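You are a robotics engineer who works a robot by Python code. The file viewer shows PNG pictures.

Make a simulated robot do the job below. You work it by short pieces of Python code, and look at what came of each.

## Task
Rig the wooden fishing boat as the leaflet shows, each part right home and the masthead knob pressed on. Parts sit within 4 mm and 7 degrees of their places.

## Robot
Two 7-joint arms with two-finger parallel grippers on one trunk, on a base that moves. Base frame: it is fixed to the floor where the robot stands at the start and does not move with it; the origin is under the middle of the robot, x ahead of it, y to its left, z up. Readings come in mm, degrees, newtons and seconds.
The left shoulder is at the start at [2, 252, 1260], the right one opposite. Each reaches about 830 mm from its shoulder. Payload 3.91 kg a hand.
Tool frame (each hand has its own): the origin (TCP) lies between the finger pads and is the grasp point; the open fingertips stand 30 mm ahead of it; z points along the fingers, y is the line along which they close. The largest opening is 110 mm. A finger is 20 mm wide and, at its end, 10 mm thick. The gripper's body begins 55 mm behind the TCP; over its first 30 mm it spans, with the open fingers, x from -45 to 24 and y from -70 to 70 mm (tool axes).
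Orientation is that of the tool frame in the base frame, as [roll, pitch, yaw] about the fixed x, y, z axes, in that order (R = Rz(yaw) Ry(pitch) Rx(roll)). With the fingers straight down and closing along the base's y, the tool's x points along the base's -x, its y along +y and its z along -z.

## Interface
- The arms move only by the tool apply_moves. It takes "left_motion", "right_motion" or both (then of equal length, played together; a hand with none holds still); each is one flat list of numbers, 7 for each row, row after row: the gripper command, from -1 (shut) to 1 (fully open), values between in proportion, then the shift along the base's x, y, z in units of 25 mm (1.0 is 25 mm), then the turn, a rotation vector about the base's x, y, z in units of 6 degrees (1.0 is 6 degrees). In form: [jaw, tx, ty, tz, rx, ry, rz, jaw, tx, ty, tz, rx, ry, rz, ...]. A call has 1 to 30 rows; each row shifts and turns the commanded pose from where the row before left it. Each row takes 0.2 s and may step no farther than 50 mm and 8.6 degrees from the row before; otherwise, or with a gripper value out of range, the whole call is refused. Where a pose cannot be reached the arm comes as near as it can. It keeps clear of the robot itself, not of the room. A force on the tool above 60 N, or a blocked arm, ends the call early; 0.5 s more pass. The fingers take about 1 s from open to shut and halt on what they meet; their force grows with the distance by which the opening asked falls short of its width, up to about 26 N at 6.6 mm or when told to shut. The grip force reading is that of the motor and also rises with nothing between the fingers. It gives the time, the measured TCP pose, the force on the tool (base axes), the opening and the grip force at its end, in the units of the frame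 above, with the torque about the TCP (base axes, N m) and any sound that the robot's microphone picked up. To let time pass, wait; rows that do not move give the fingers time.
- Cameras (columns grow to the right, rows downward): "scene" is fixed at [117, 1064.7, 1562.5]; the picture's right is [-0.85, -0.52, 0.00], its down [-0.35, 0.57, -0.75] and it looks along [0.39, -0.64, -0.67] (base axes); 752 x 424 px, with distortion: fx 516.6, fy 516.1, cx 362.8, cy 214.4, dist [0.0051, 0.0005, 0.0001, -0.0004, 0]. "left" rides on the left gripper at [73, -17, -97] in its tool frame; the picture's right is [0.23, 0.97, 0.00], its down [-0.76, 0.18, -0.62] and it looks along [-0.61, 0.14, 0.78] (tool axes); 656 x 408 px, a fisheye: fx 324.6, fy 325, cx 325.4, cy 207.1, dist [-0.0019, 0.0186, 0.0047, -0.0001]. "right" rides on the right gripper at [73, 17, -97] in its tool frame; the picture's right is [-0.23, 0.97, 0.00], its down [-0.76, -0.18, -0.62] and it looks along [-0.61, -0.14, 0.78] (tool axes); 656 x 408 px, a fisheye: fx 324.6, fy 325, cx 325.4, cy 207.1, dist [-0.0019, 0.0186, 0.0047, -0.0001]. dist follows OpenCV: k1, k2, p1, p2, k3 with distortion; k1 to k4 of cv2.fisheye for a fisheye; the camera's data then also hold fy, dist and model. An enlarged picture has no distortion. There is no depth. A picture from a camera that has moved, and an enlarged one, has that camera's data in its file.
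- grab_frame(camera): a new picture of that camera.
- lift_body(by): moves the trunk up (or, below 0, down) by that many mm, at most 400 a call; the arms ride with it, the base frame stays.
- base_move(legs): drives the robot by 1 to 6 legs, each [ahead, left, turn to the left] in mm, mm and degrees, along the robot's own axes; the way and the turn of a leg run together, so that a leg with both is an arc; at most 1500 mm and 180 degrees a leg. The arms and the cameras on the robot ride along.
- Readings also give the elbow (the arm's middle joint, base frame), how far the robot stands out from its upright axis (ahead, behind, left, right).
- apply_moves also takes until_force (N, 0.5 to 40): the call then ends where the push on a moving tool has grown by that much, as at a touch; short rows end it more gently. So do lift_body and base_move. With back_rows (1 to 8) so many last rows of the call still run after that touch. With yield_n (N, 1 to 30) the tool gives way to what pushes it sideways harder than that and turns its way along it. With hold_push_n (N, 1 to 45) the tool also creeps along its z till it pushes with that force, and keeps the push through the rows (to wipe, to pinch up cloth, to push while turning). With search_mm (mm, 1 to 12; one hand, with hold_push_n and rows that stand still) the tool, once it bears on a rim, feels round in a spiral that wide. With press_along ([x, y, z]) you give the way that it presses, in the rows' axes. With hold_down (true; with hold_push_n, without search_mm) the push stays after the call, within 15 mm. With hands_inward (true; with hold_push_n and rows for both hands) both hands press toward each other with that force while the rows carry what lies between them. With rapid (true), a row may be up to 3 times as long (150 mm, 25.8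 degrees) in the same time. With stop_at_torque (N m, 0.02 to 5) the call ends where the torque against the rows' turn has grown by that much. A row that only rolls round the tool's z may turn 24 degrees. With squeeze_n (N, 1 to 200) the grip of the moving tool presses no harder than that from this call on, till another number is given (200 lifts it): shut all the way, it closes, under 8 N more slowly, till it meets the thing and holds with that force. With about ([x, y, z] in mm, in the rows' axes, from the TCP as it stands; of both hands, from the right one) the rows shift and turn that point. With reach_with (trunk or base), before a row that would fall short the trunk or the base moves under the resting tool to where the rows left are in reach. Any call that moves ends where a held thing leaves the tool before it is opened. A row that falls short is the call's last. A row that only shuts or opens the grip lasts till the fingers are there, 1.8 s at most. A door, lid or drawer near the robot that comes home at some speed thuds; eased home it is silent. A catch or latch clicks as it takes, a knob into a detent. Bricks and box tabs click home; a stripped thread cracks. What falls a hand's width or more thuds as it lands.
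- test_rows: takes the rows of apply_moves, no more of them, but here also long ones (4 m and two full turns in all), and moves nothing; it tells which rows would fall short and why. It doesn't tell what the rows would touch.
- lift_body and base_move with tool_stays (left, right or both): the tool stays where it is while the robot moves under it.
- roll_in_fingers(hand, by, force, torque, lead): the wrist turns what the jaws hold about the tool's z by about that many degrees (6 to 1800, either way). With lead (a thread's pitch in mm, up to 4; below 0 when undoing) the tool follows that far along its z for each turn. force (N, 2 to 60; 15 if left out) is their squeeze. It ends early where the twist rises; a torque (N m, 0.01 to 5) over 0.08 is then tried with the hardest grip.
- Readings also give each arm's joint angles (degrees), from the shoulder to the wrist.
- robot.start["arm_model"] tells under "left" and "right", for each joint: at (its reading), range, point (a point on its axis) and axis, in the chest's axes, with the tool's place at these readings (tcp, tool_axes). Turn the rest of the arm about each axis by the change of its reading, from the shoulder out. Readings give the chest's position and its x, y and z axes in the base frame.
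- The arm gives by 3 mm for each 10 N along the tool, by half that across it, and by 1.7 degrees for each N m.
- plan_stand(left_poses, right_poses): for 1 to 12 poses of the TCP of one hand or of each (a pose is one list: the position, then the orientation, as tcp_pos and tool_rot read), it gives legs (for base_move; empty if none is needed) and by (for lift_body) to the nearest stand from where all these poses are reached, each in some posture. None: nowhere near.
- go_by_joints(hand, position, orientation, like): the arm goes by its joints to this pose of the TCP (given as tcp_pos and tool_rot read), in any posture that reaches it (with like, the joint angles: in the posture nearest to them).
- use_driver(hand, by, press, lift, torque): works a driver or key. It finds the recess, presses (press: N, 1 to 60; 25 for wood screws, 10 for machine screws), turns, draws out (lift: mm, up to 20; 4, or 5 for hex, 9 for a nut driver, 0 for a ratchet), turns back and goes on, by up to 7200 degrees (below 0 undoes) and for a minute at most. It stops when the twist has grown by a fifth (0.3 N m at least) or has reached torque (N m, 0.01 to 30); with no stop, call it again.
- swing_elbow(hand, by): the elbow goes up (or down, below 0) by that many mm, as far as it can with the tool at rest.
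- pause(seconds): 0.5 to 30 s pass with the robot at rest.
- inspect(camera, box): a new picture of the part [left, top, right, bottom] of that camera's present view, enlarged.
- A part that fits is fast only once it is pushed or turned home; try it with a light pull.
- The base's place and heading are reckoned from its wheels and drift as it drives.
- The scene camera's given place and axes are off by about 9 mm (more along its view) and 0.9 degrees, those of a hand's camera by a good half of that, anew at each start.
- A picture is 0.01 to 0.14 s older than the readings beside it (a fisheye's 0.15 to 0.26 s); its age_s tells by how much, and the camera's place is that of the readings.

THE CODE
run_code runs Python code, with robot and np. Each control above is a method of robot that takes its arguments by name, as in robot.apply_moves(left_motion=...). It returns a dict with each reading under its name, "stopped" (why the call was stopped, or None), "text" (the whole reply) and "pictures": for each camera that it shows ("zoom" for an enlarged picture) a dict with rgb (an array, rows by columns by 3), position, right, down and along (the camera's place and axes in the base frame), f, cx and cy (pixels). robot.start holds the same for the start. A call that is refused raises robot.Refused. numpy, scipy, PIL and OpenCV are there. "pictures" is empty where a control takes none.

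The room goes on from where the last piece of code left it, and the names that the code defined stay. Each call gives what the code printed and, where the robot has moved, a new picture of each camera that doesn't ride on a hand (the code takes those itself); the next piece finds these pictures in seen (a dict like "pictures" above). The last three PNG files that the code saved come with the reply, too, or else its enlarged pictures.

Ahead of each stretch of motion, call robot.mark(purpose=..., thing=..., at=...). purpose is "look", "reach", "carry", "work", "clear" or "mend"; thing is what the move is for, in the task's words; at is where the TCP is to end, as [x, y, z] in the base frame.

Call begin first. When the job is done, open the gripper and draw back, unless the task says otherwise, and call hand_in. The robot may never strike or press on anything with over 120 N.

Request:
begin()

```text
The code runs in /workdir/runs/start0.
time: 0.0
left_tcp_pos: [309.1, 466.9, 1144.1]
left_tool_rot: [180.0, -0.1, 179.9]
left_ft_force: [0.0, 0.1, 0.5]
left_ft_torque: [-0.03, 0.0, 0.0]
left_gripper_width: 110.1
left_grasp_force: 0.0
left_joint angles: [23.7, 90.8, -4.1, 118.0, 96.8, -100.9, 28.5]
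left_elbow: [29.4, 583.8, 1268.9]
right_tcp_pos: [432.1, 3.6, 1083.4]
right_tool_rot: [180.0, -0.1, -180.0]
right_ft_force: [-0.3, -1.1, -0.6]
right_ft_torque: [0.0, 0.03, -0.05]
right_gripper_width: 110.2
right_grasp_force: 0.1
right_joint angles: [91.7, 11.2, -80.9, 88.8, 84.7, -97.9, 76.9]
right_elbow: [334.6, -288.7, 1236.0]
trunk travel left (down, up): [-514.0, 0.0]
robot x, y, heading: [0.4, 3.7, -0.1]
stands out: [477.0, 280.0, 650.0, 351.0]
chest position: [-16.8, -0.2, 1263.2]
chest axes: [[0.9929, 0.0, -0.1193], [0.0, 1.0, 0.0], [0.1193, 0.0, 0.9929]]
at 0 s; pictures: scene
```

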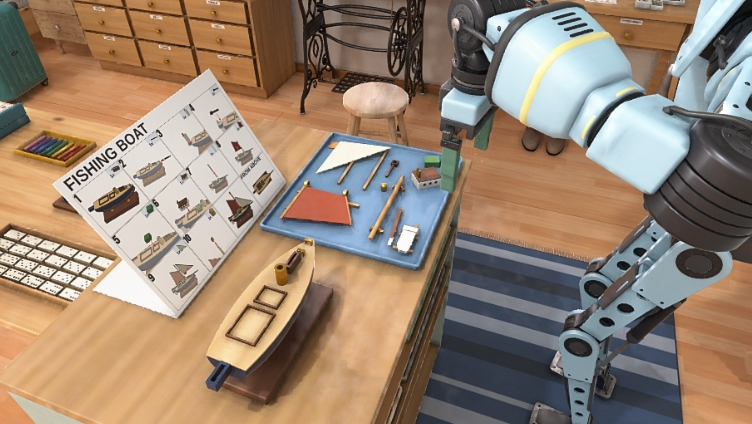

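```python
from PIL import Image
import json
print(robot.start.keys())
print(robot.start['arm_model'])
def save(p,name):
    Image.fromarray(np.asarray(p['rgb']).astype('uint8')).save(name)
r=robot.inspect(camera='scene',box=[40,60,300,330]); 
print(r.keys()); print(r['text'])
save(r['pictures']['zoom'],'a.png')
r=robot.grab_frame(camera='left'); save(r['pictures']['left'],'l.png'); print({k:v for k,v in r['pictures']['left'].items() if k!='rgb'})
r=robot.grab_frame(camera='right'); save(r['pictures']['right'],'r.png'); print({k:v for k,v in r['pictures']['right'].items() if k!='rgb'})
```

```text
dict_keys(['stopped', 'text', 'time', 'left_tcp_pos', 'left_tool_rot', 'left_ft_force', 'left_ft_torque', 'left_gripper_width', 'left_grasp_force', 'left_joint angles', 'left_elbow', 'right_tcp_pos', 'right_tool_rot', 'right_ft_force', 'right_ft_torque', 'right_gripper_width', 'right_grasp_force', 'right_joint angles', 'right_elbow', 'trunk travel left (down, up)', 'robot x, y, heading', 'stands out', 'chest position', 'chest axes', 'pictures', 'arm_model'])
{'left': {'at': [23.72, 90.83, -4.09, 118.01, 96.79, -100.88, 28.52], 'range': [[-66.0, 170.0], [-23.0, 147.0], [-147.0, 147.0], [2.0, 144.0], [-164.0, 164.0], [-115.0, 115.0], [-172.0, 172.0]], 'point': [[20.0, 182.0, 0.0], [20.0, 252.0, 0.0], [19.4, 351.8, 1.3], [46.3, 584.8, 14.5], [141.5, 565.2, 48.1], [315.7, 467.3, 108.8], [322.3, 467.3, 54.2]], 'axis': [[0.0, -1.0, 0.0], [0.9155, 0.0, 0.4023], [0.0058, -0.9999, -0.0132], [0.3359, 0.0144, -0.9418], [-0.8343, 0.4687, -0.2904], [-0.4738, -0.8788, -0.0569], [-0.1194, 0.0001, 0.9928]], 'slides': [False, False, False, False, False, False, False], 'tcp': [338.4, 467.3, -79.9], 'tool_axes': [[-0.9928, -0.0002, -0.1194], [-0.0002, 1.0, -0.0001], [0.1194, -0.0001, -0.9928]]},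 'right': {'at': [91.7, 11.21, -80.93, 88.76, 84.73, -97.92, 76.87], 'range': [[-66.0, 170.0], [-23.0, 147.0], [-147.0, 147.0], [2.0, 144.0], [-164.0, 164.0], [-115.0, 115.0], [-172.0, 172.0]], 'point': [[20.0, -182.0, 0.0], [20.0, -252.0, 0.0], [117.9, -271.4, 2.9], [351.9, -287.6, 14.6], [401.7, -199.3, 31.5], [445.2, 2.1, 65.7], [451.8, 2.1, 11.1]], 'axis': [[0.0, -1.0, 0.0], [0.0296, 0.0, -0.9996], [0.9805, -0.1943, 0.0291], [-0.0599, -0.1547, 0.9862], [0.2083, 0.9642, 0.1639], [0.9666, -0.2286, 0.116], [0.1192, 0.0001, -0.9929]], 'slides': [False, False, False, False, False, False, False], 'tcp': [467.9, 2.2, -123.0], 'tool_axes': [[-0.9929, 0.0014, -0.1192], [0.0014, 1.0, 0.0002], [0.1192, 0.0001, -0.9929]]}}
dict_keys(['stopped', 'text', '1.56 times; it has an f, cx and cy of its own', 'pictures'])
1.56 times; it has an f, cx and cy of its own
{'position': array([ 235.3,  450. , 1239.1]), 'right': array([-2.275e-01,  9.738e-01, -1.000e-04]), 'down': array([0.7622, 0.1781, 0.6223]), 'along': array([ 0.606 ,  0.1415, -0.7827]), 'f': 324.6, 'cx': 325.4, 'cy': 207.1, 'fy': 325.0, 'dist': array([-0.0019,  0.0186,  0.0047, -0.0001]), 'model': 'fisheye', 'age_s': 0.197}
{'position': array([ 358.1,   20.4, 1181.2]), 'right': array([ 2.284e-01,  9.735e-01, -4.000e-04]), 'down': array([ 0.7622, -0.1786,  0.6222]), 'along': array([ 0.6056, -0.1424, -0.7828]), 'f': 324.6, 'cx': 325.4, 'cy': 207.1, 'fy': 325.0, 'dist': array([-0.0019,  0.0186,  0.0047, -0.0001]), 'model': 'fisheye', 'age_s': 0.186}
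at 0 s; pictures: a.png, l.png, r.png
```

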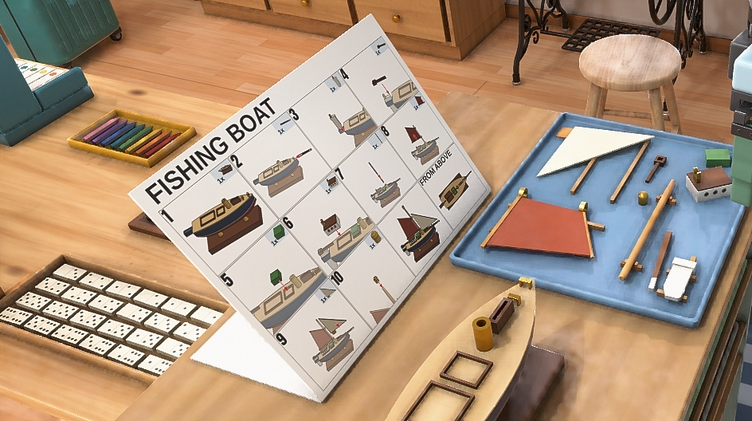

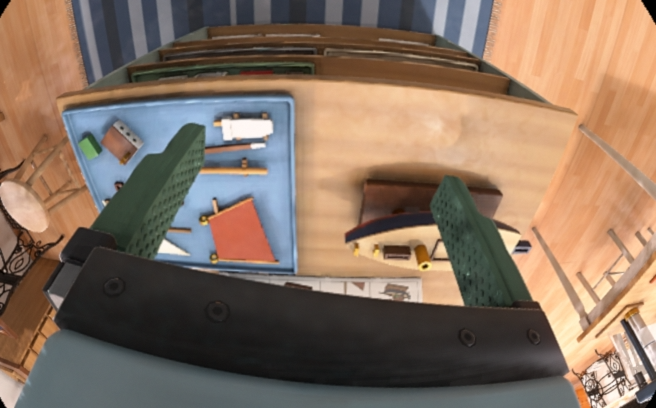

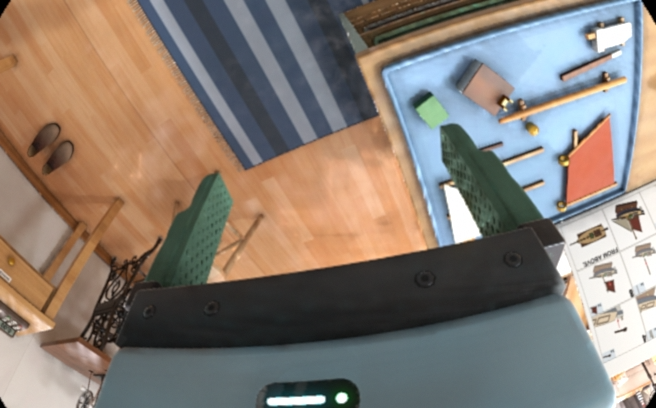

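```python
def zoom(cam,box,name=None):
    r=robot.inspect(camera=cam,box=[int(round(b)) for b in box]); p=r['pictures']['zoom']
    if name: save(p,name)
    return p
p=zoom('scene',[65,140,190,230],'a.png'); print(p['rgb'].shape,{k:v for k,v in p.items() if k!='rgb'})
p=zoom('scene',[135,75,260,185],'b.png')
p=zoom('scene',[110,185,235,295],'c.png')
```

```text
(421, 752, 3) {'position': array([ 117. , 1064.7, 1562.5]), 'right': array([-0.854 , -0.5203,  0.    ]), 'down': array([-0.3462,  0.5683, -0.7465]), 'along': array([ 0.3884, -0.6375, -0.6654]), 'f': 2414.2, 'cx': 1473.4, 'cy': 347.5, 'age_s': 0.125}
at 0 s; pictures: a.png, b.png, c.png
```

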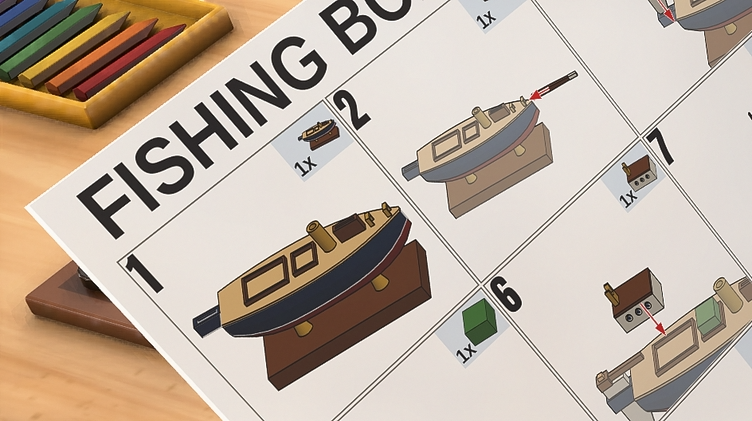

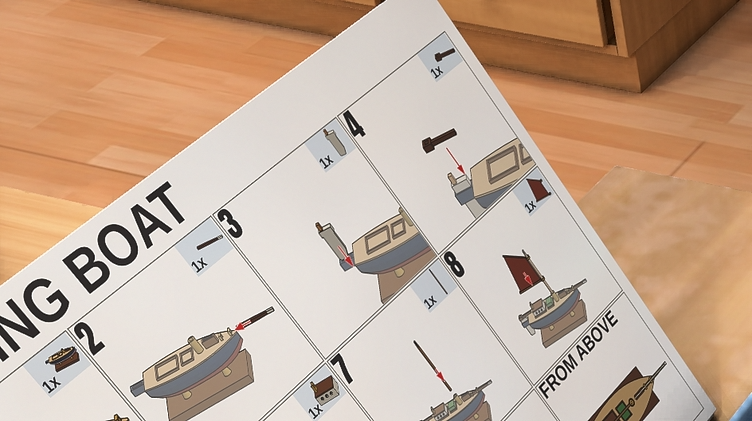

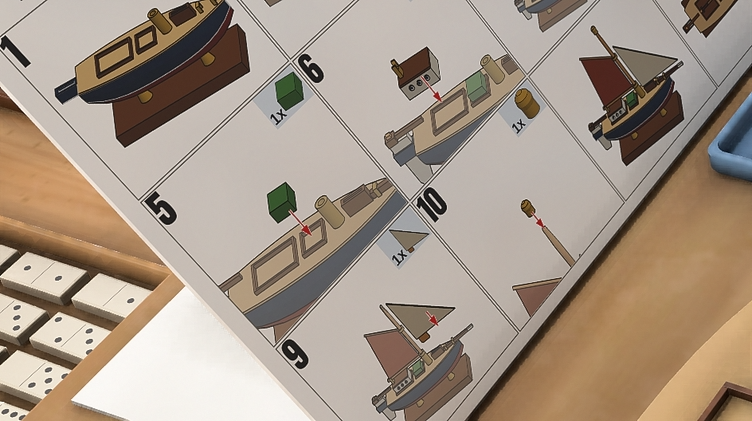

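```python
import cv2
def mosaic(cam,box,S=6,tile=(120,66)):
    # returns virtual pinhole picture
    l,t,r_,b=box
    ps=[]
    xs=np.arange(l,r_,tile[0]-10); ys=np.arange(t,b,tile[1]-8)
    for y in ys:
        for x in xs:
            W,H=(752,424) if cam=='scene' else (656,408)
            x0=min(x,W-tile[0]); y0=min(y,H-tile[1])
            ps.append(zoom(cam,[x0,y0,x0+tile[0],y0+tile[1]]))
    return ps
ps=mosaic('scene',[40,60,480,410])
print(len(ps)); 
for p in ps[:3]: print({k:v for k,v in p.items() if k!='rgb'},p['rgb'].shape)
def stitch(ps,f,box_n):
    # box_n in normalized coords
    x0,y0,x1,y1=box_n
    W=int((x1-x0)*f);H=int((y1-y0)*f)
    out=np.zeros((H,W,3),np.float32); wt=np.zeros((H,W),np.float32)
    cx=-x0*f; cy=-y0*f
    for p in ps:
        s=f/p['f']
        M=np.array([[s,0,cx-p['cx']*s],[0,s,cy-p['cy']*s]])
        h,w=p['rgb'].shape[:2]
        m=np.minimum.outer(np.minimum(np.arange(h)+1,h-np.arange(h)),np.minimum(np.arange(w)+1,w-np.arange(w))).astype(np.float32)**2
        im=cv2.warpAffine(p['rgb'].astype(np.float32),M,(W,H),flags=cv2.INTER_CUBIC,borderMode=cv2.BORDER_REPLICATE); mm=cv2.warpAffine(m,M,(W,H))
        out+=im*mm[...,None]; wt+=mm
    out=np.clip(out/np.maximum(wt,1e-6)[...,None],0,255).astype(np.uint8)
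    q=dict(ps[0]); q.update(rgb=out,f=f,cx=cx,cy=cy); return q
SC=stitch(ps,3100,[(40-362.8)/516.6,(60-214.4)/516.6,(480-362.8)/516.6,(410-214.4)/516.6])
print(SC['rgb'].shape,SC['cx'],SC['cy'])
save(SC,'sc_full.png')
Image.fromarray(SC['rgb']).resize((1320,1050)).save('a.png')
```

```text
28
{'position': array([ 117. , 1064.7, 1562.5]), 'right': array([-0.854 , -0.5203,  0.    ]), 'down': array([-0.3462,  0.5683, -0.7465]), 'along': array([ 0.3884, -0.6375, -0.6654]), 'f': 3253.7, 'cx': 2026.9, 'cy': 974.2, 'age_s': 0.125} (421, 752, 3)
{'position': array([ 117. , 1064.7, 1562.5]), 'right': array([-0.854 , -0.5203,  0.    ]), 'down': array([-0.3462,  0.5683, -0.7465]), 'along': array([ 0.3884, -0.6375, -0.6654]), 'f': 3244.7, 'cx': 1334.4, 'cy': 972.6, 'age_s': 0.125} (421, 752, 3)
{'position': array([ 117. , 1064.7, 1562.5]), 'right': array([-0.854 , -0.5203,  0.    ]), 'down': array([-0.3462,  0.5683, -0.7465]), 'along': array([ 0.3884, -0.6375, -0.6654]), 'f': 3240.2, 'cx': 644.1, 'cy': 972.1, 'age_s': 0.125} (421, 752, 3)
(2100, 2640, 3) 1937.0499419279906 926.5195509097949
at 0 s; pictures: a.png
```

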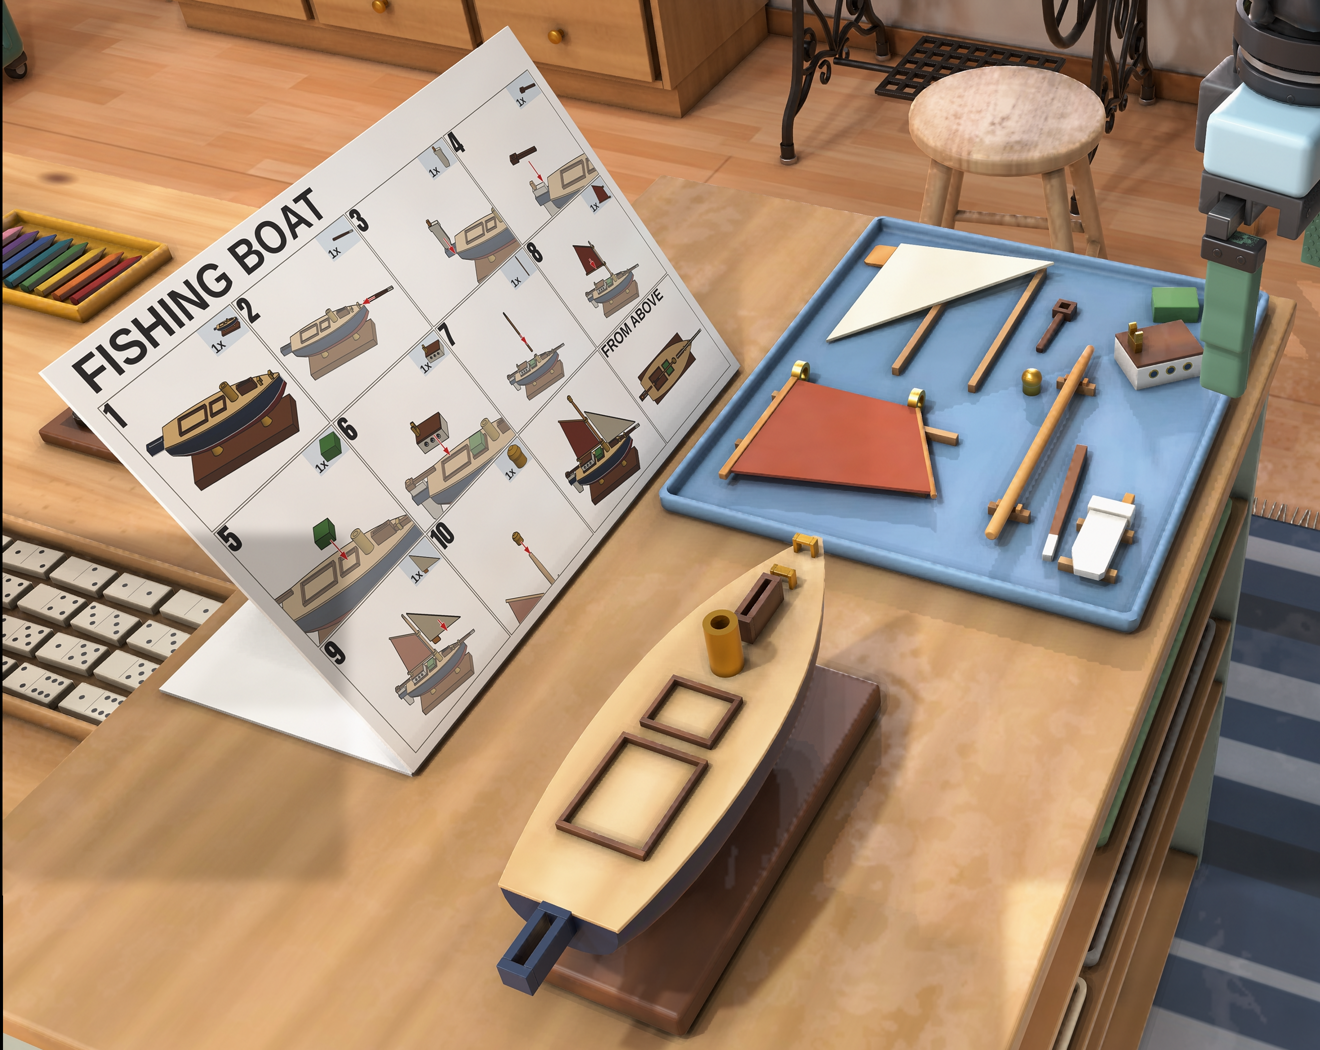

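```python
src=np.float32([[40,372],[509,26],[742,370],[414,774]])*2
W,H=2800,2100
M=cv2.getPerspectiveTransform(src,np.float32([[0,0],[W,0],[W,H],[0,H]]))
LF=cv2.warpPerspective(SC['rgb'],M,(W,H),flags=cv2.INTER_CUBIC)
Image.fromarray(LF).resize((1400,1050)).save('a.png')
Image.fromarray(LF[250:1500,0:1450]).save('b.png')
Image.fromarray(LF[250:1500,1350:2800]).save('c.png')
```

```text
at 0 s; pictures: a.png, b.png, c.png
```

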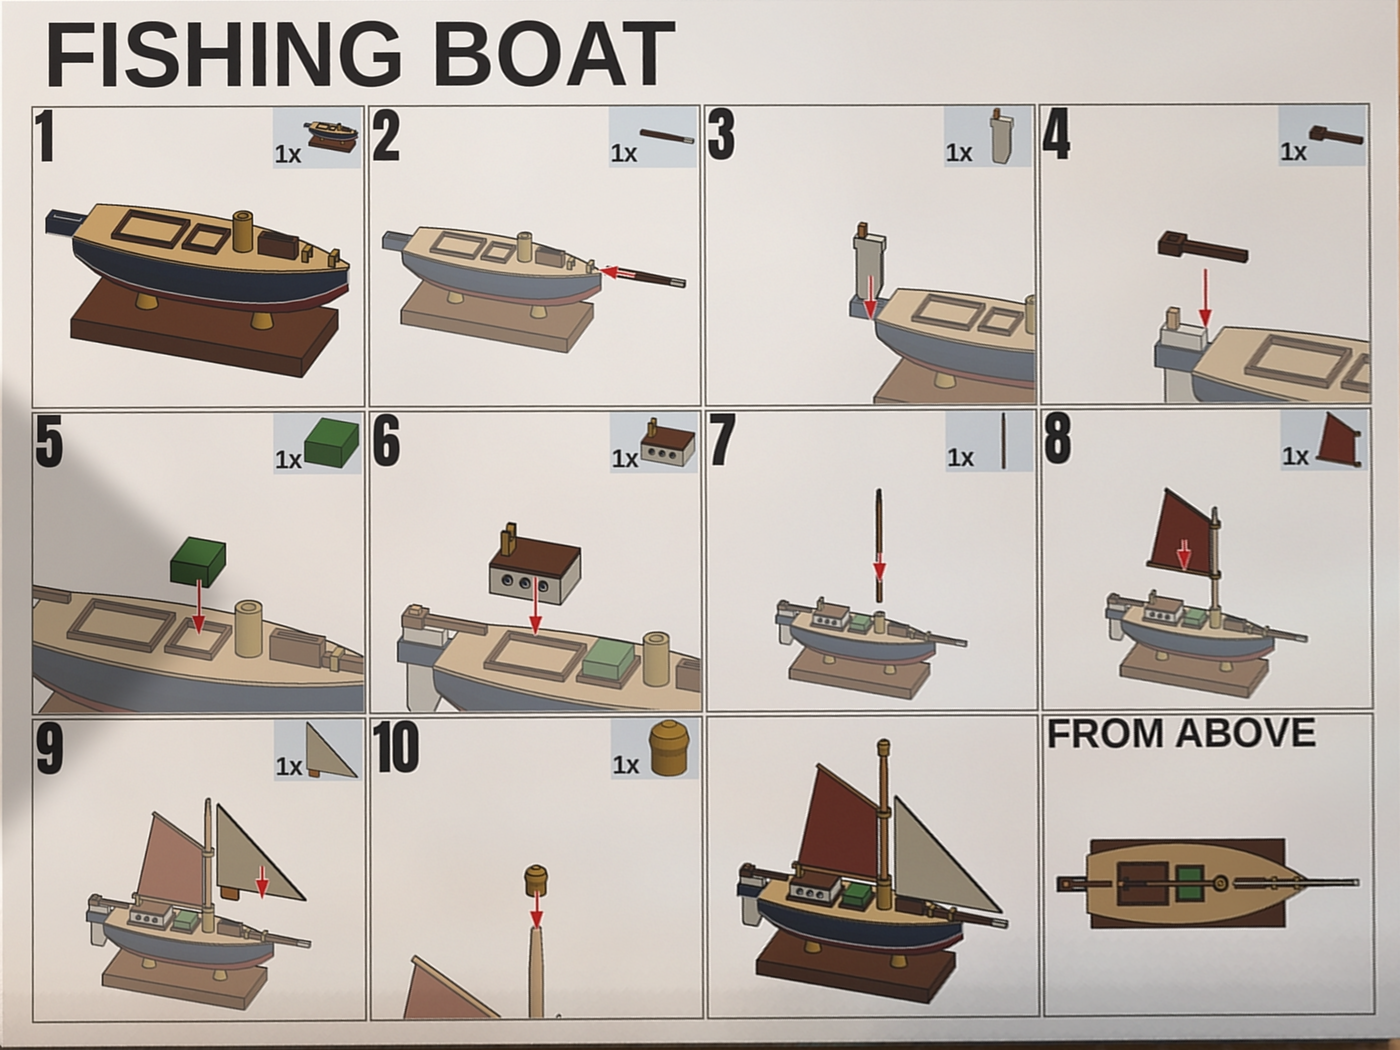

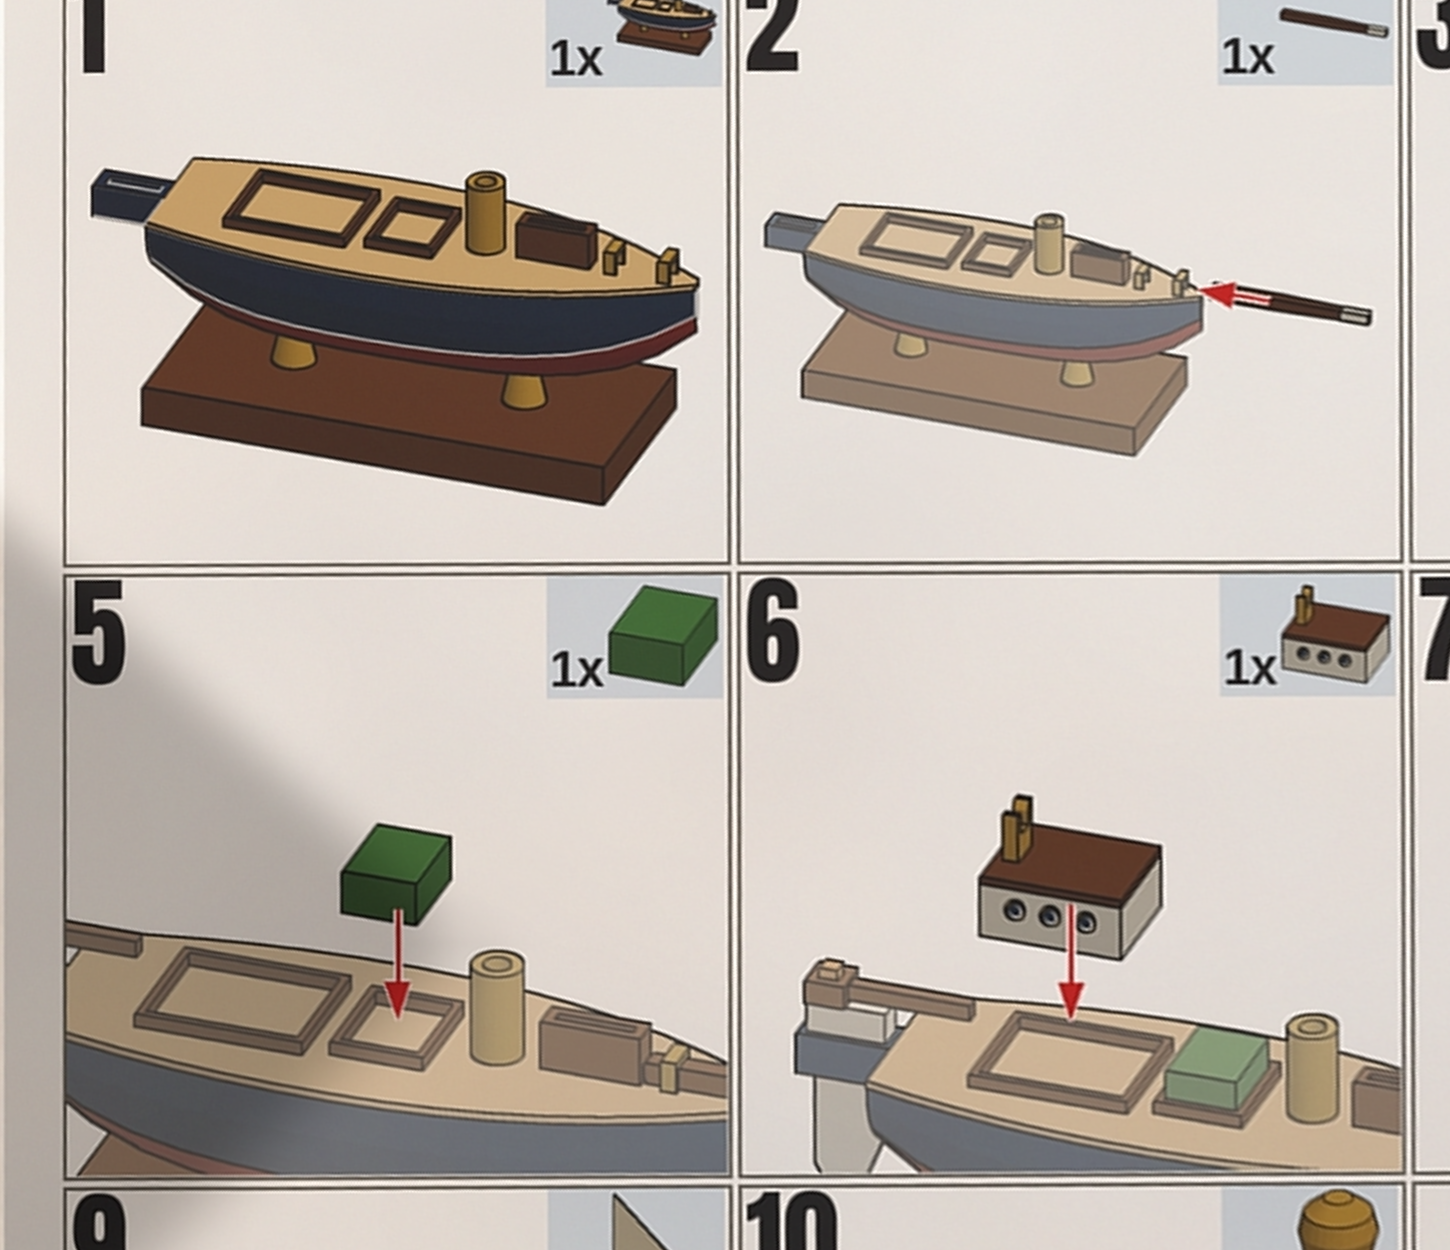

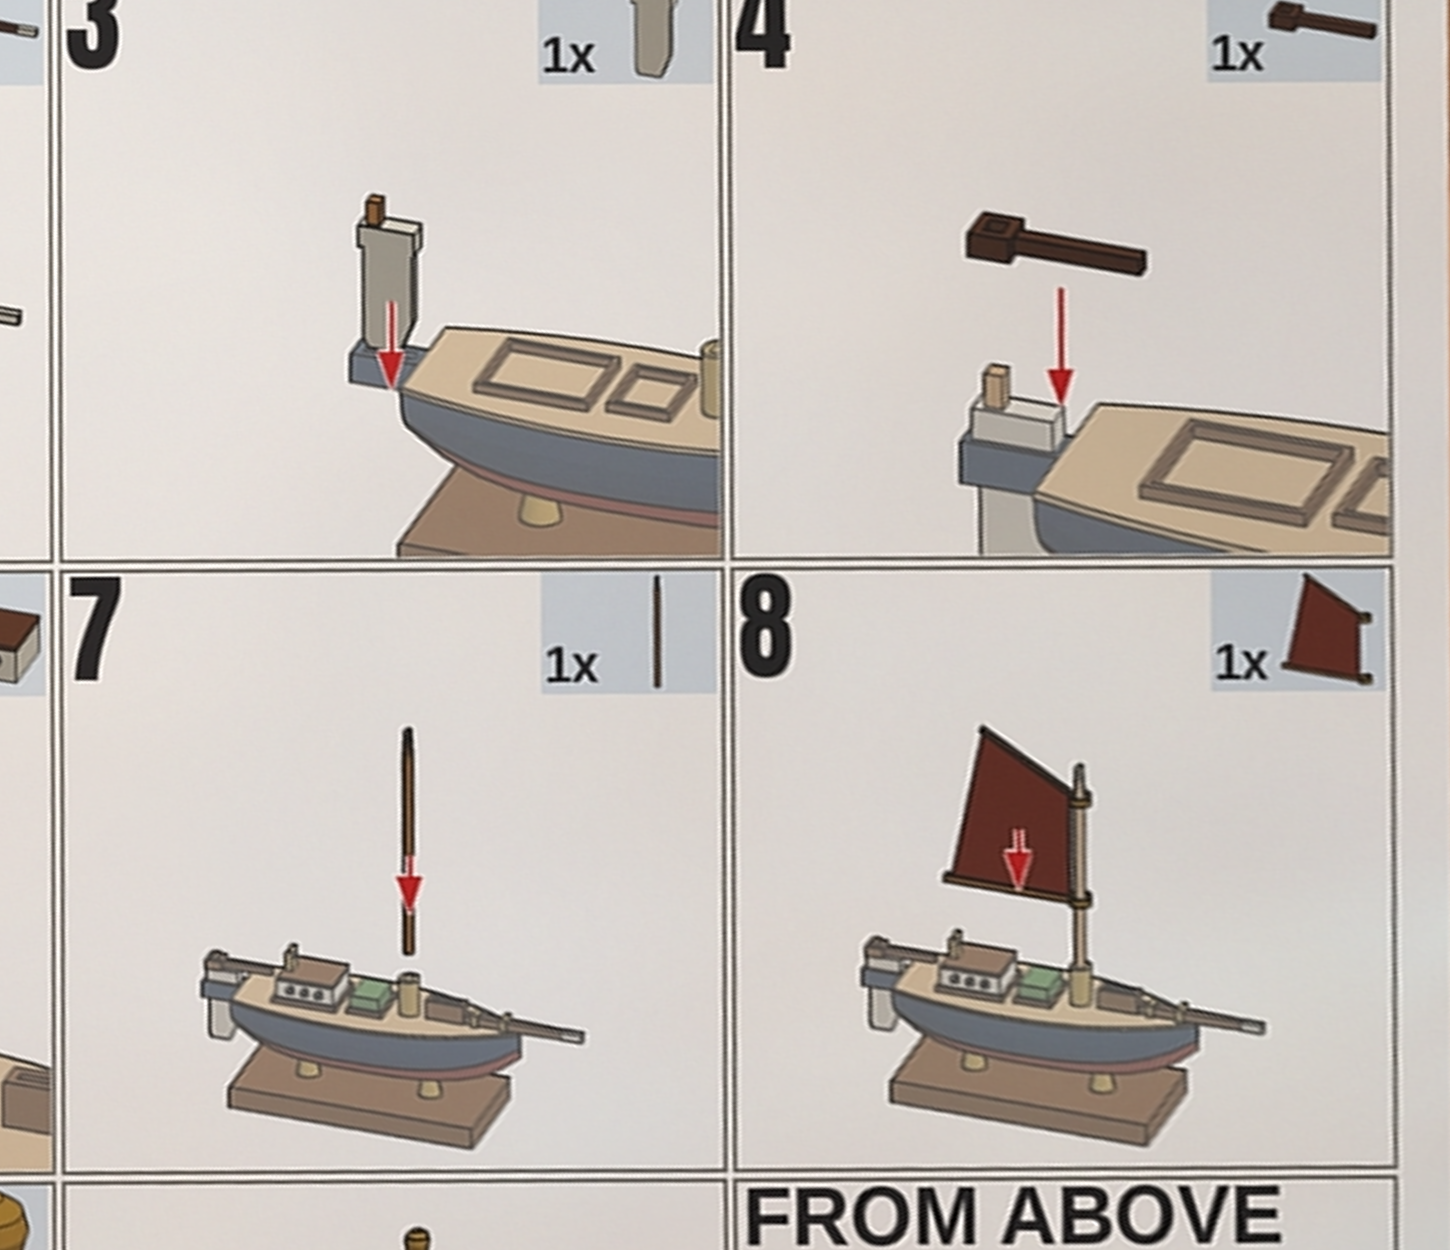

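```python
Image.fromarray(LF[1400:2100,1350:2800]).save('a.png')
Image.fromarray(SC['rgb'][400:1300,1300:2600]).save('b.png')
Image.fromarray(SC['rgb'][1020:2100,900:1850]).save('c.png')
```

```text
at 0 s; pictures: a.png, b.png, c.png
```

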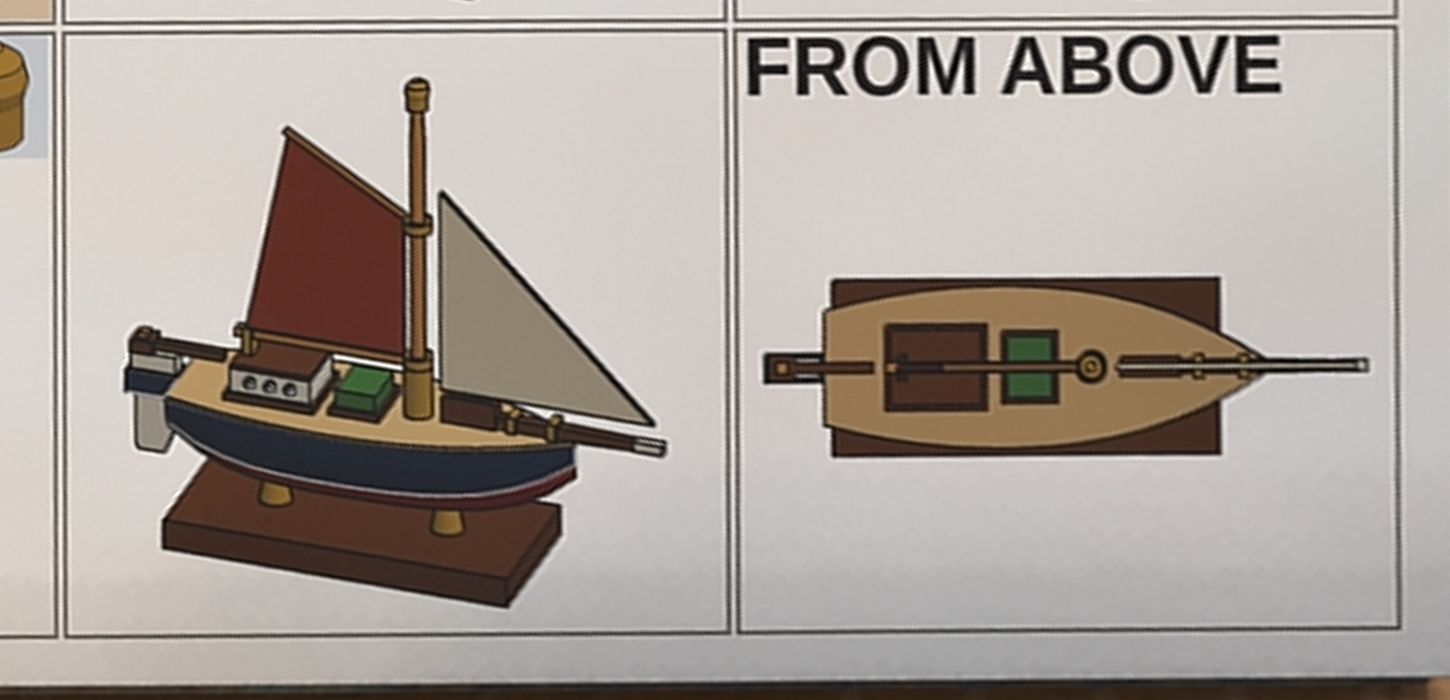

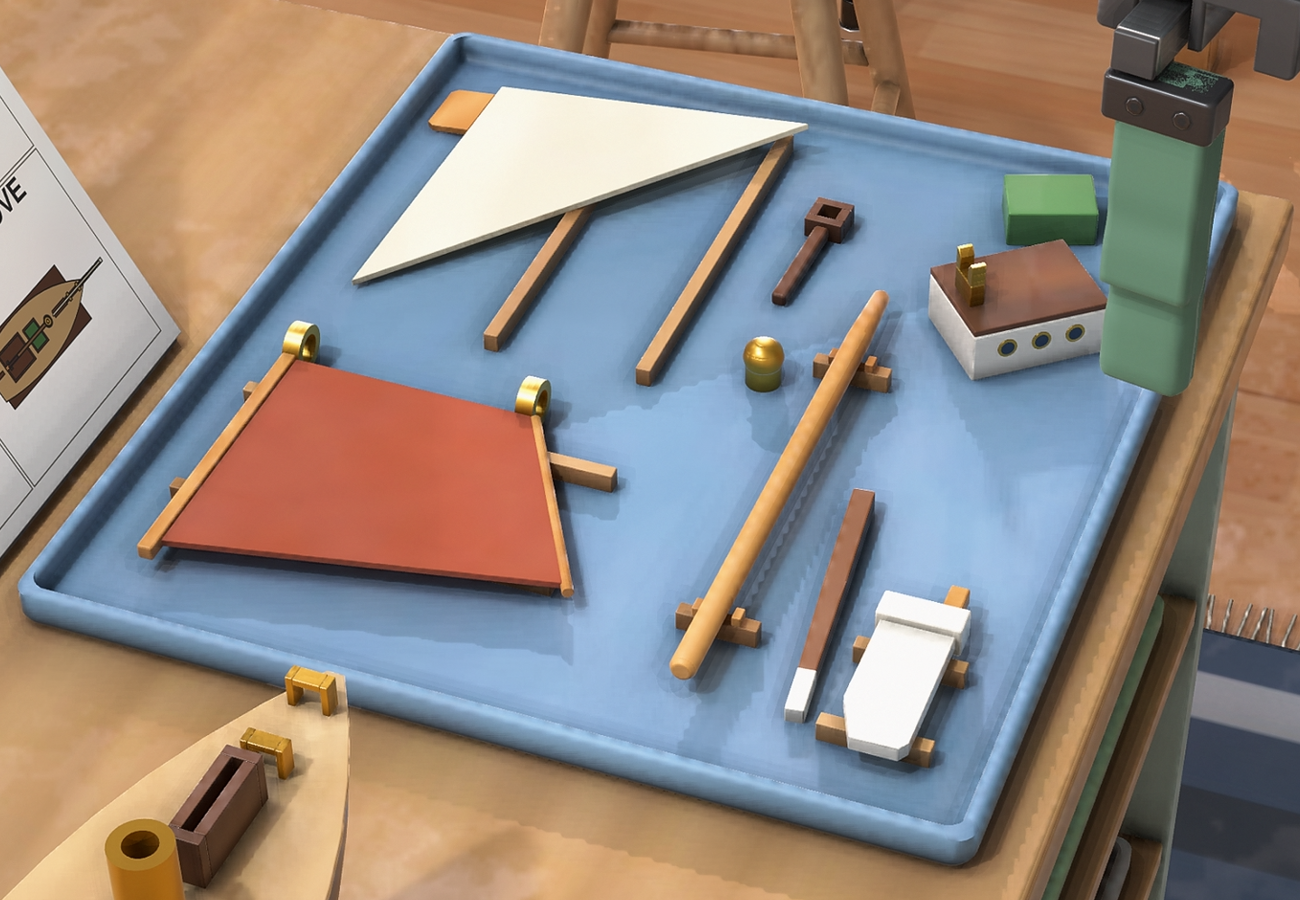

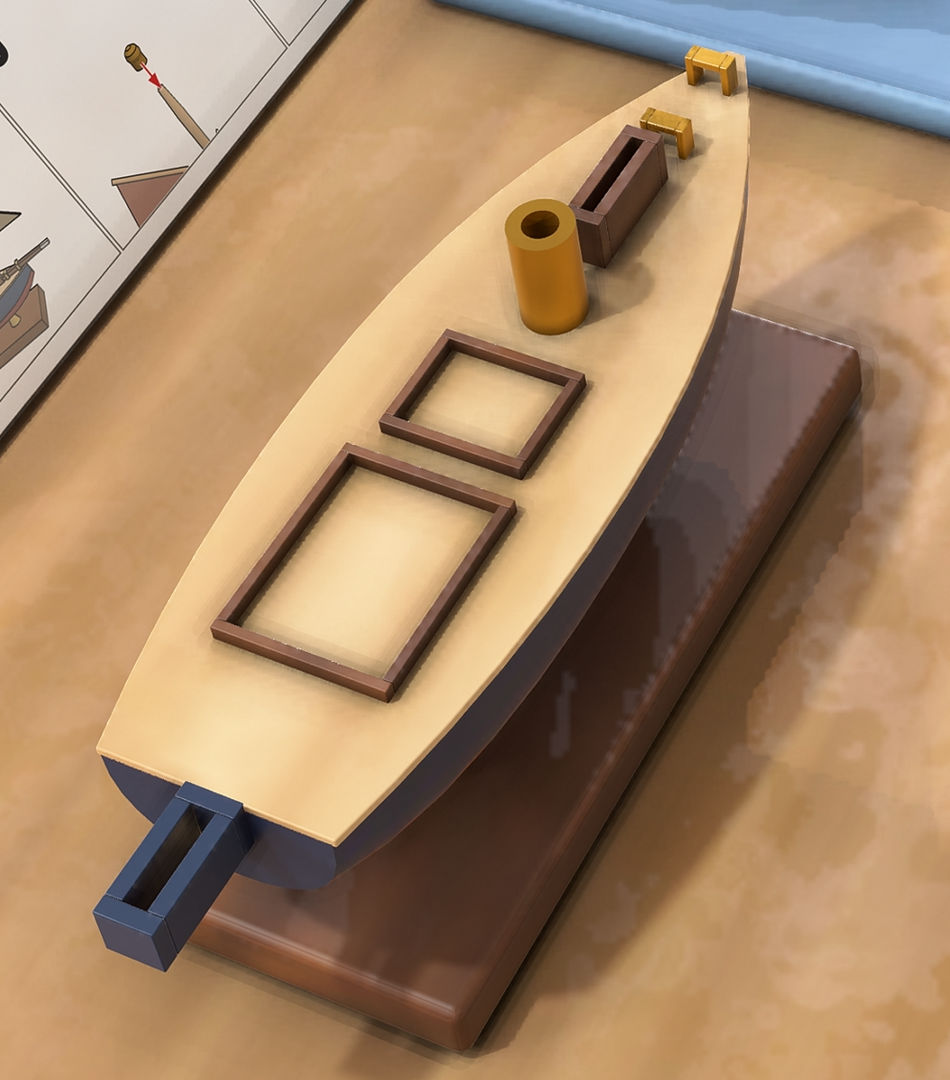

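```python
def info(p): return {k:(np.round(v,4).tolist() if hasattr(v,'shape') else v) for k,v in p.items() if k!='rgb'}
L1=zoom('left',[330,170,540,290],'a.png'); print(info(L1),L1['rgb'].shape)
L2=zoom('left',[60,90,310,280],'b.png'); print(info(L2))
R1=zoom('right',[400,10,656,240],'c.png'); print(info(R1))
```

```text
{'position': [235.3, 450.0, 1239.1], 'right': [-0.2275, 0.9738, -0.0001], 'down': [0.7622, 0.1781, 0.6223], 'along': [0.606, 0.1415, -0.7827], 'f': 840.5, 'cx': -12.2, 'cy': 255.5, 'age_s': 0.197} (656, 656, 3)
{'position': [235.3, 450.0, 1239.1], 'right': [-0.2275, 0.9738, -0.0001], 'down': [0.7622, 0.1781, 0.6223], 'along': [0.606, 0.1415, -0.7827], 'f': 615.4, 'cx': 685.0, 'cy': 388.0, 'age_s': 0.197}
{'position': [358.1, 20.4, 1181.2], 'right': [0.2284, 0.9735, -0.0004], 'down': [0.7622, -0.1786, 0.6222], 'along': [0.6056, -0.1424, -0.7828], 'f': 285.4, 'cx': 43.9, 'cy': 611.8, 'age_s': 0.186}
at 0 s; pictures: a.png, b.png, c.png
```

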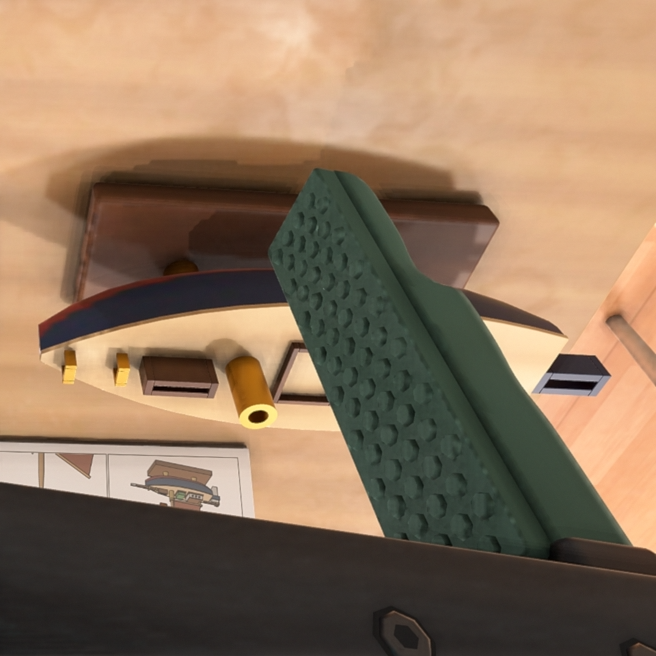

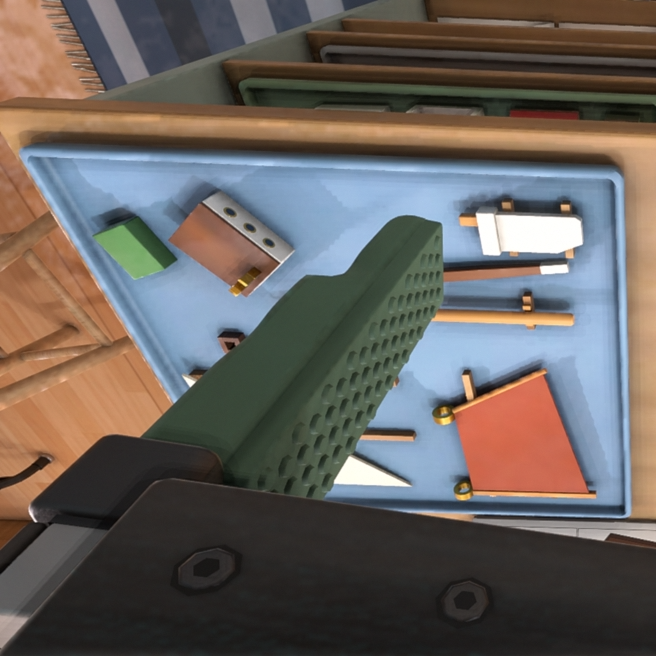

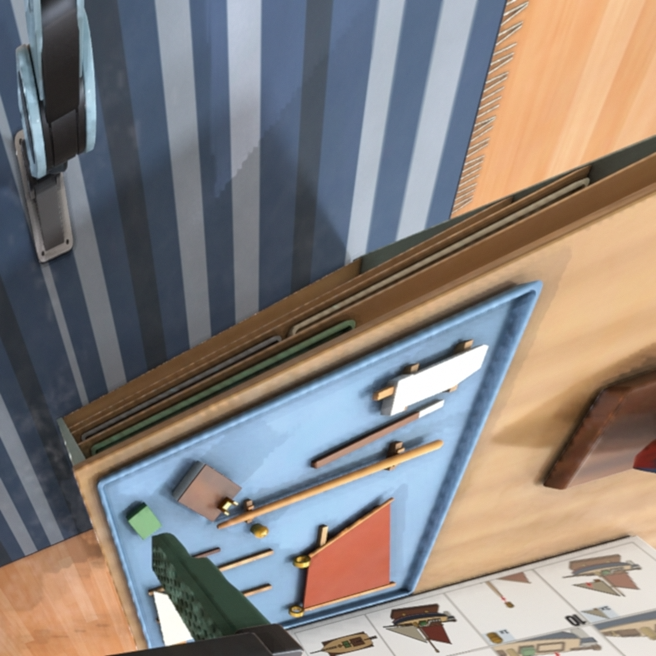

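```python
from scipy.spatial.transform import Rotation as Rot
from scipy.optimize import least_squares
from PIL import ImageDraw
def Rcam(p):
    R=np.array([p['right'],p['down'],p['along']],float).T
    U,_,Vt=np.linalg.svd(R); return U@Vt
def ray(p,u,v):
    d=Rcam(p)@np.array([(u-p['cx'])/p['f'],(v-p['cy'])/p['f'],1.]); return np.array(p['position'],float),d/np.linalg.norm(d)
def proj(p,X):
    c=(np.asarray(X,float)-p['position'])@Rcam(p)
    return np.stack([c[...,0]/c[...,2]*p['f']+p['cx'],c[...,1]/c[...,2]*p['f']+p['cy']],-1)
def onz(p,u,v,z):
    o,d=ray(p,u,v); return o+d*(z-o[2])/d[2]
def tri(obs):
    A=np.zeros((3,3));b=np.zeros(3);rs=[]
    for p,u,v in obs:
        o,d=ray(p,u,v);P=np.eye(3)-np.outer(d,d);A+=P;b+=P@o;rs.append((o,P))
    X=np.linalg.solve(A,b); return X,[round(float(np.linalg.norm(P@(X-o))),2) for o,P in rs]
print(tri([(SC,900+540,1020+224),(L1,258,417)]))
print(tri([(SC,1300+168,400+543),(L2,588,492),(R1,389,584)]))
print(tri([(SC,1300+683,400+667),(L2,574,319),(R1,441,444)]))
print(tri([(SC,1300+1006,400+175),(L2,132,277)]))
print(tri([(SC,900+93,1020+911),(L1,597,394)]))
print(tri([(SC,900+708,1020+57),(L1,69,375)]))
```

```text
(array([520.81905265, 657.6383912 , 956.27061009]), [3.01, 3.01])
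(array([688.57491106, 457.08656056, 833.13752481]), [7.74, 6.69, 3.75])
(array([498.6399718 , 420.54779264, 833.87967577]), [6.43, 4.87, 3.68])
(array([522.34796441, 121.10655271, 849.60718689]), [4.94, 4.94])
(array([496.67098346, 856.41074489, 923.08074208]), [1.49, 1.49])
(array([535.50037454, 564.80014181, 933.3180099 ]), [3.46, 3.46])
at 0 s; pictures: none, as the robot has not moved
```

```python
RAW={}
def rawproj(p,X):
    c=(np.asarray(X,float)-p['position'])@Rcam(p)
    if p.get('model')=='fisheye':
        r=np.hypot(c[...,0],c[...,1]); th=np.arctan2(r,c[...,2]); k=p['dist']
        td=th*(1+k[0]*th**2+k[1]*th**4+k[2]*th**6+k[3]*th**8)
        return np.stack([c[...,0]/r*td*p['f']+p['cx'],c[...,1]/r*td*p['fy']+p['cy']],-1)
    return np.stack([c[...,0]/c[...,2]*p['f']+p['cx'],c[...,1]/c[...,2]*p['fy']+p['cy']],-1)
def grab(cam):
    p=robot.grab_frame(camera=cam)['pictures'][cam]; RAW[cam]=p; return p
def view(cam,X,half,N=900,up=None,fresh=True):
    """virtual pinhole picture centred on X, +-half mm, made of 6x zooms"""
    p=grab(cam) if fresh or cam not in RAW else RAW[cam]
    X=np.asarray(X,float); o=np.array(p['position'],float); a=X-o; D=np.linalg.norm(a); a/=D
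    dn=np.array(p['down']) if up is None else -np.array(up,float)
    rt=np.cross(dn,a); rt/=np.linalg.norm(rt); dn=np.cross(a,rt)
    q=dict(position=o,right=rt,down=dn,along=a,f=N/2/half*D,cx=(N-1)/2,cy=(N-1)/2,cam=cam,raw={k:v for k,v in p.items() if k!='rgb'})
    uu,vv=np.meshgrid(np.arange(N),np.arange(N))
    P=o+((uu-q['cx'])/q['f'])[...,None]*rt*D+((vv-q['cy'])/q['f'])[...,None]*dn*D+a*D
    uv=rawproj(p,P[::30,::30]).reshape(-1,2)
    H,W=p['rgb'].shape[:2]
    l,t=np.maximum(uv.min(0)-4,0); r_,b=np.minimum(uv.max(0)+8,[W,H])
    mag=q['f']/p['f']; k=max(1,6/mag)
    tw,th=((118,64) if cam=='scene' else (90,90)); tw=min(W,int(tw*k)); th=min(H,int(th*k))
    out=np.zeros((N,N,3),np.float32); wt=np.zeros((N,N),np.float32)
    nx=max(1,int(np.ceil((r_-l-8)/(tw-8)))); ny=max(1,int(np.ceil((b-t-8)/(th-8))))
    for y in (np.linspace(t,b-th,ny) if ny>1 else [(t+b-th)/2]):
        for x in (np.linspace(l,r_-tw,nx) if nx>1 else [(l+r_-tw)/2]):
            x0=np.clip(x,0,W-tw); y0=np.clip(y,0,H-th)
            try: z=zoom(cam,[x0,y0,x0+tw,y0+th])
            except Exception as e: print('zoom',e); continue
            m=proj(z,P).astype(np.float32); h,w=z['rgb'].shape[:2]
            mk=np.minimum.outer(np.minimum(np.arange(h)+1,h-np.arange(h)),np.minimum(np.arange(w)+1,w-np.arange(w))).astype(np.float32)**2
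            im=cv2.remap(z['rgb'].astype(np.float32),m[...,0],m[...,1],cv2.INTER_CUBIC,borderMode=cv2.BORDER_REPLICATE)
            mm=cv2.remap(mk,m[...,0],m[...,1],cv2.INTER_LINEAR)
            out+=im*mm[...,None]; wt+=mm
    q['rgb']=np.clip(out/np.maximum(wt,1e-6)[...,None],0,255).astype(np.uint8)
    return q
def show(q,name,pts=None,lines=None,grid=100):
    im=Image.fromarray(q['rgb']).convert('RGB'); d=ImageDraw.Draw(im); W,H=im.size
    if grid:
        for x in range(0,W,grid):
            d.text((x+2,1),str(x),fill=(255,0,255))
            for y in range(0,H,grid):
                d.line([x-3,y,x+3,y],fill=(255,0,255)); d.line([x,y-3,x,y+3],fill=(255,0,255))
        for y in range(grid,H,grid): d.text((2,y+1),str(y),fill=(255,0,255))
    if pts is not None:
        for u,v in proj(q,np.array(pts)).reshape(-1,2): d.ellipse([u-2,v-2,u+2,v+2],outline=(255,0,0))
    if lines is not None:
        for L in lines: d.line([tuple(x) for x in proj(q,np.array(L))],fill=(0,255,0))
    im.save(name)
V={}
V['s_tray1']=view('scene',[480,380,835],90); show(V['s_tray1'],'a.png')
V['l_tray1']=view('left',[480,380,835],90); show(V['l_tray1'],'b.png')
V['r_tray1']=view('right',[480,380,835],90); show(V['r_tray1'],'c.png')
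```

```text
at 0 s; pictures: a.png, b.png, c.png
```

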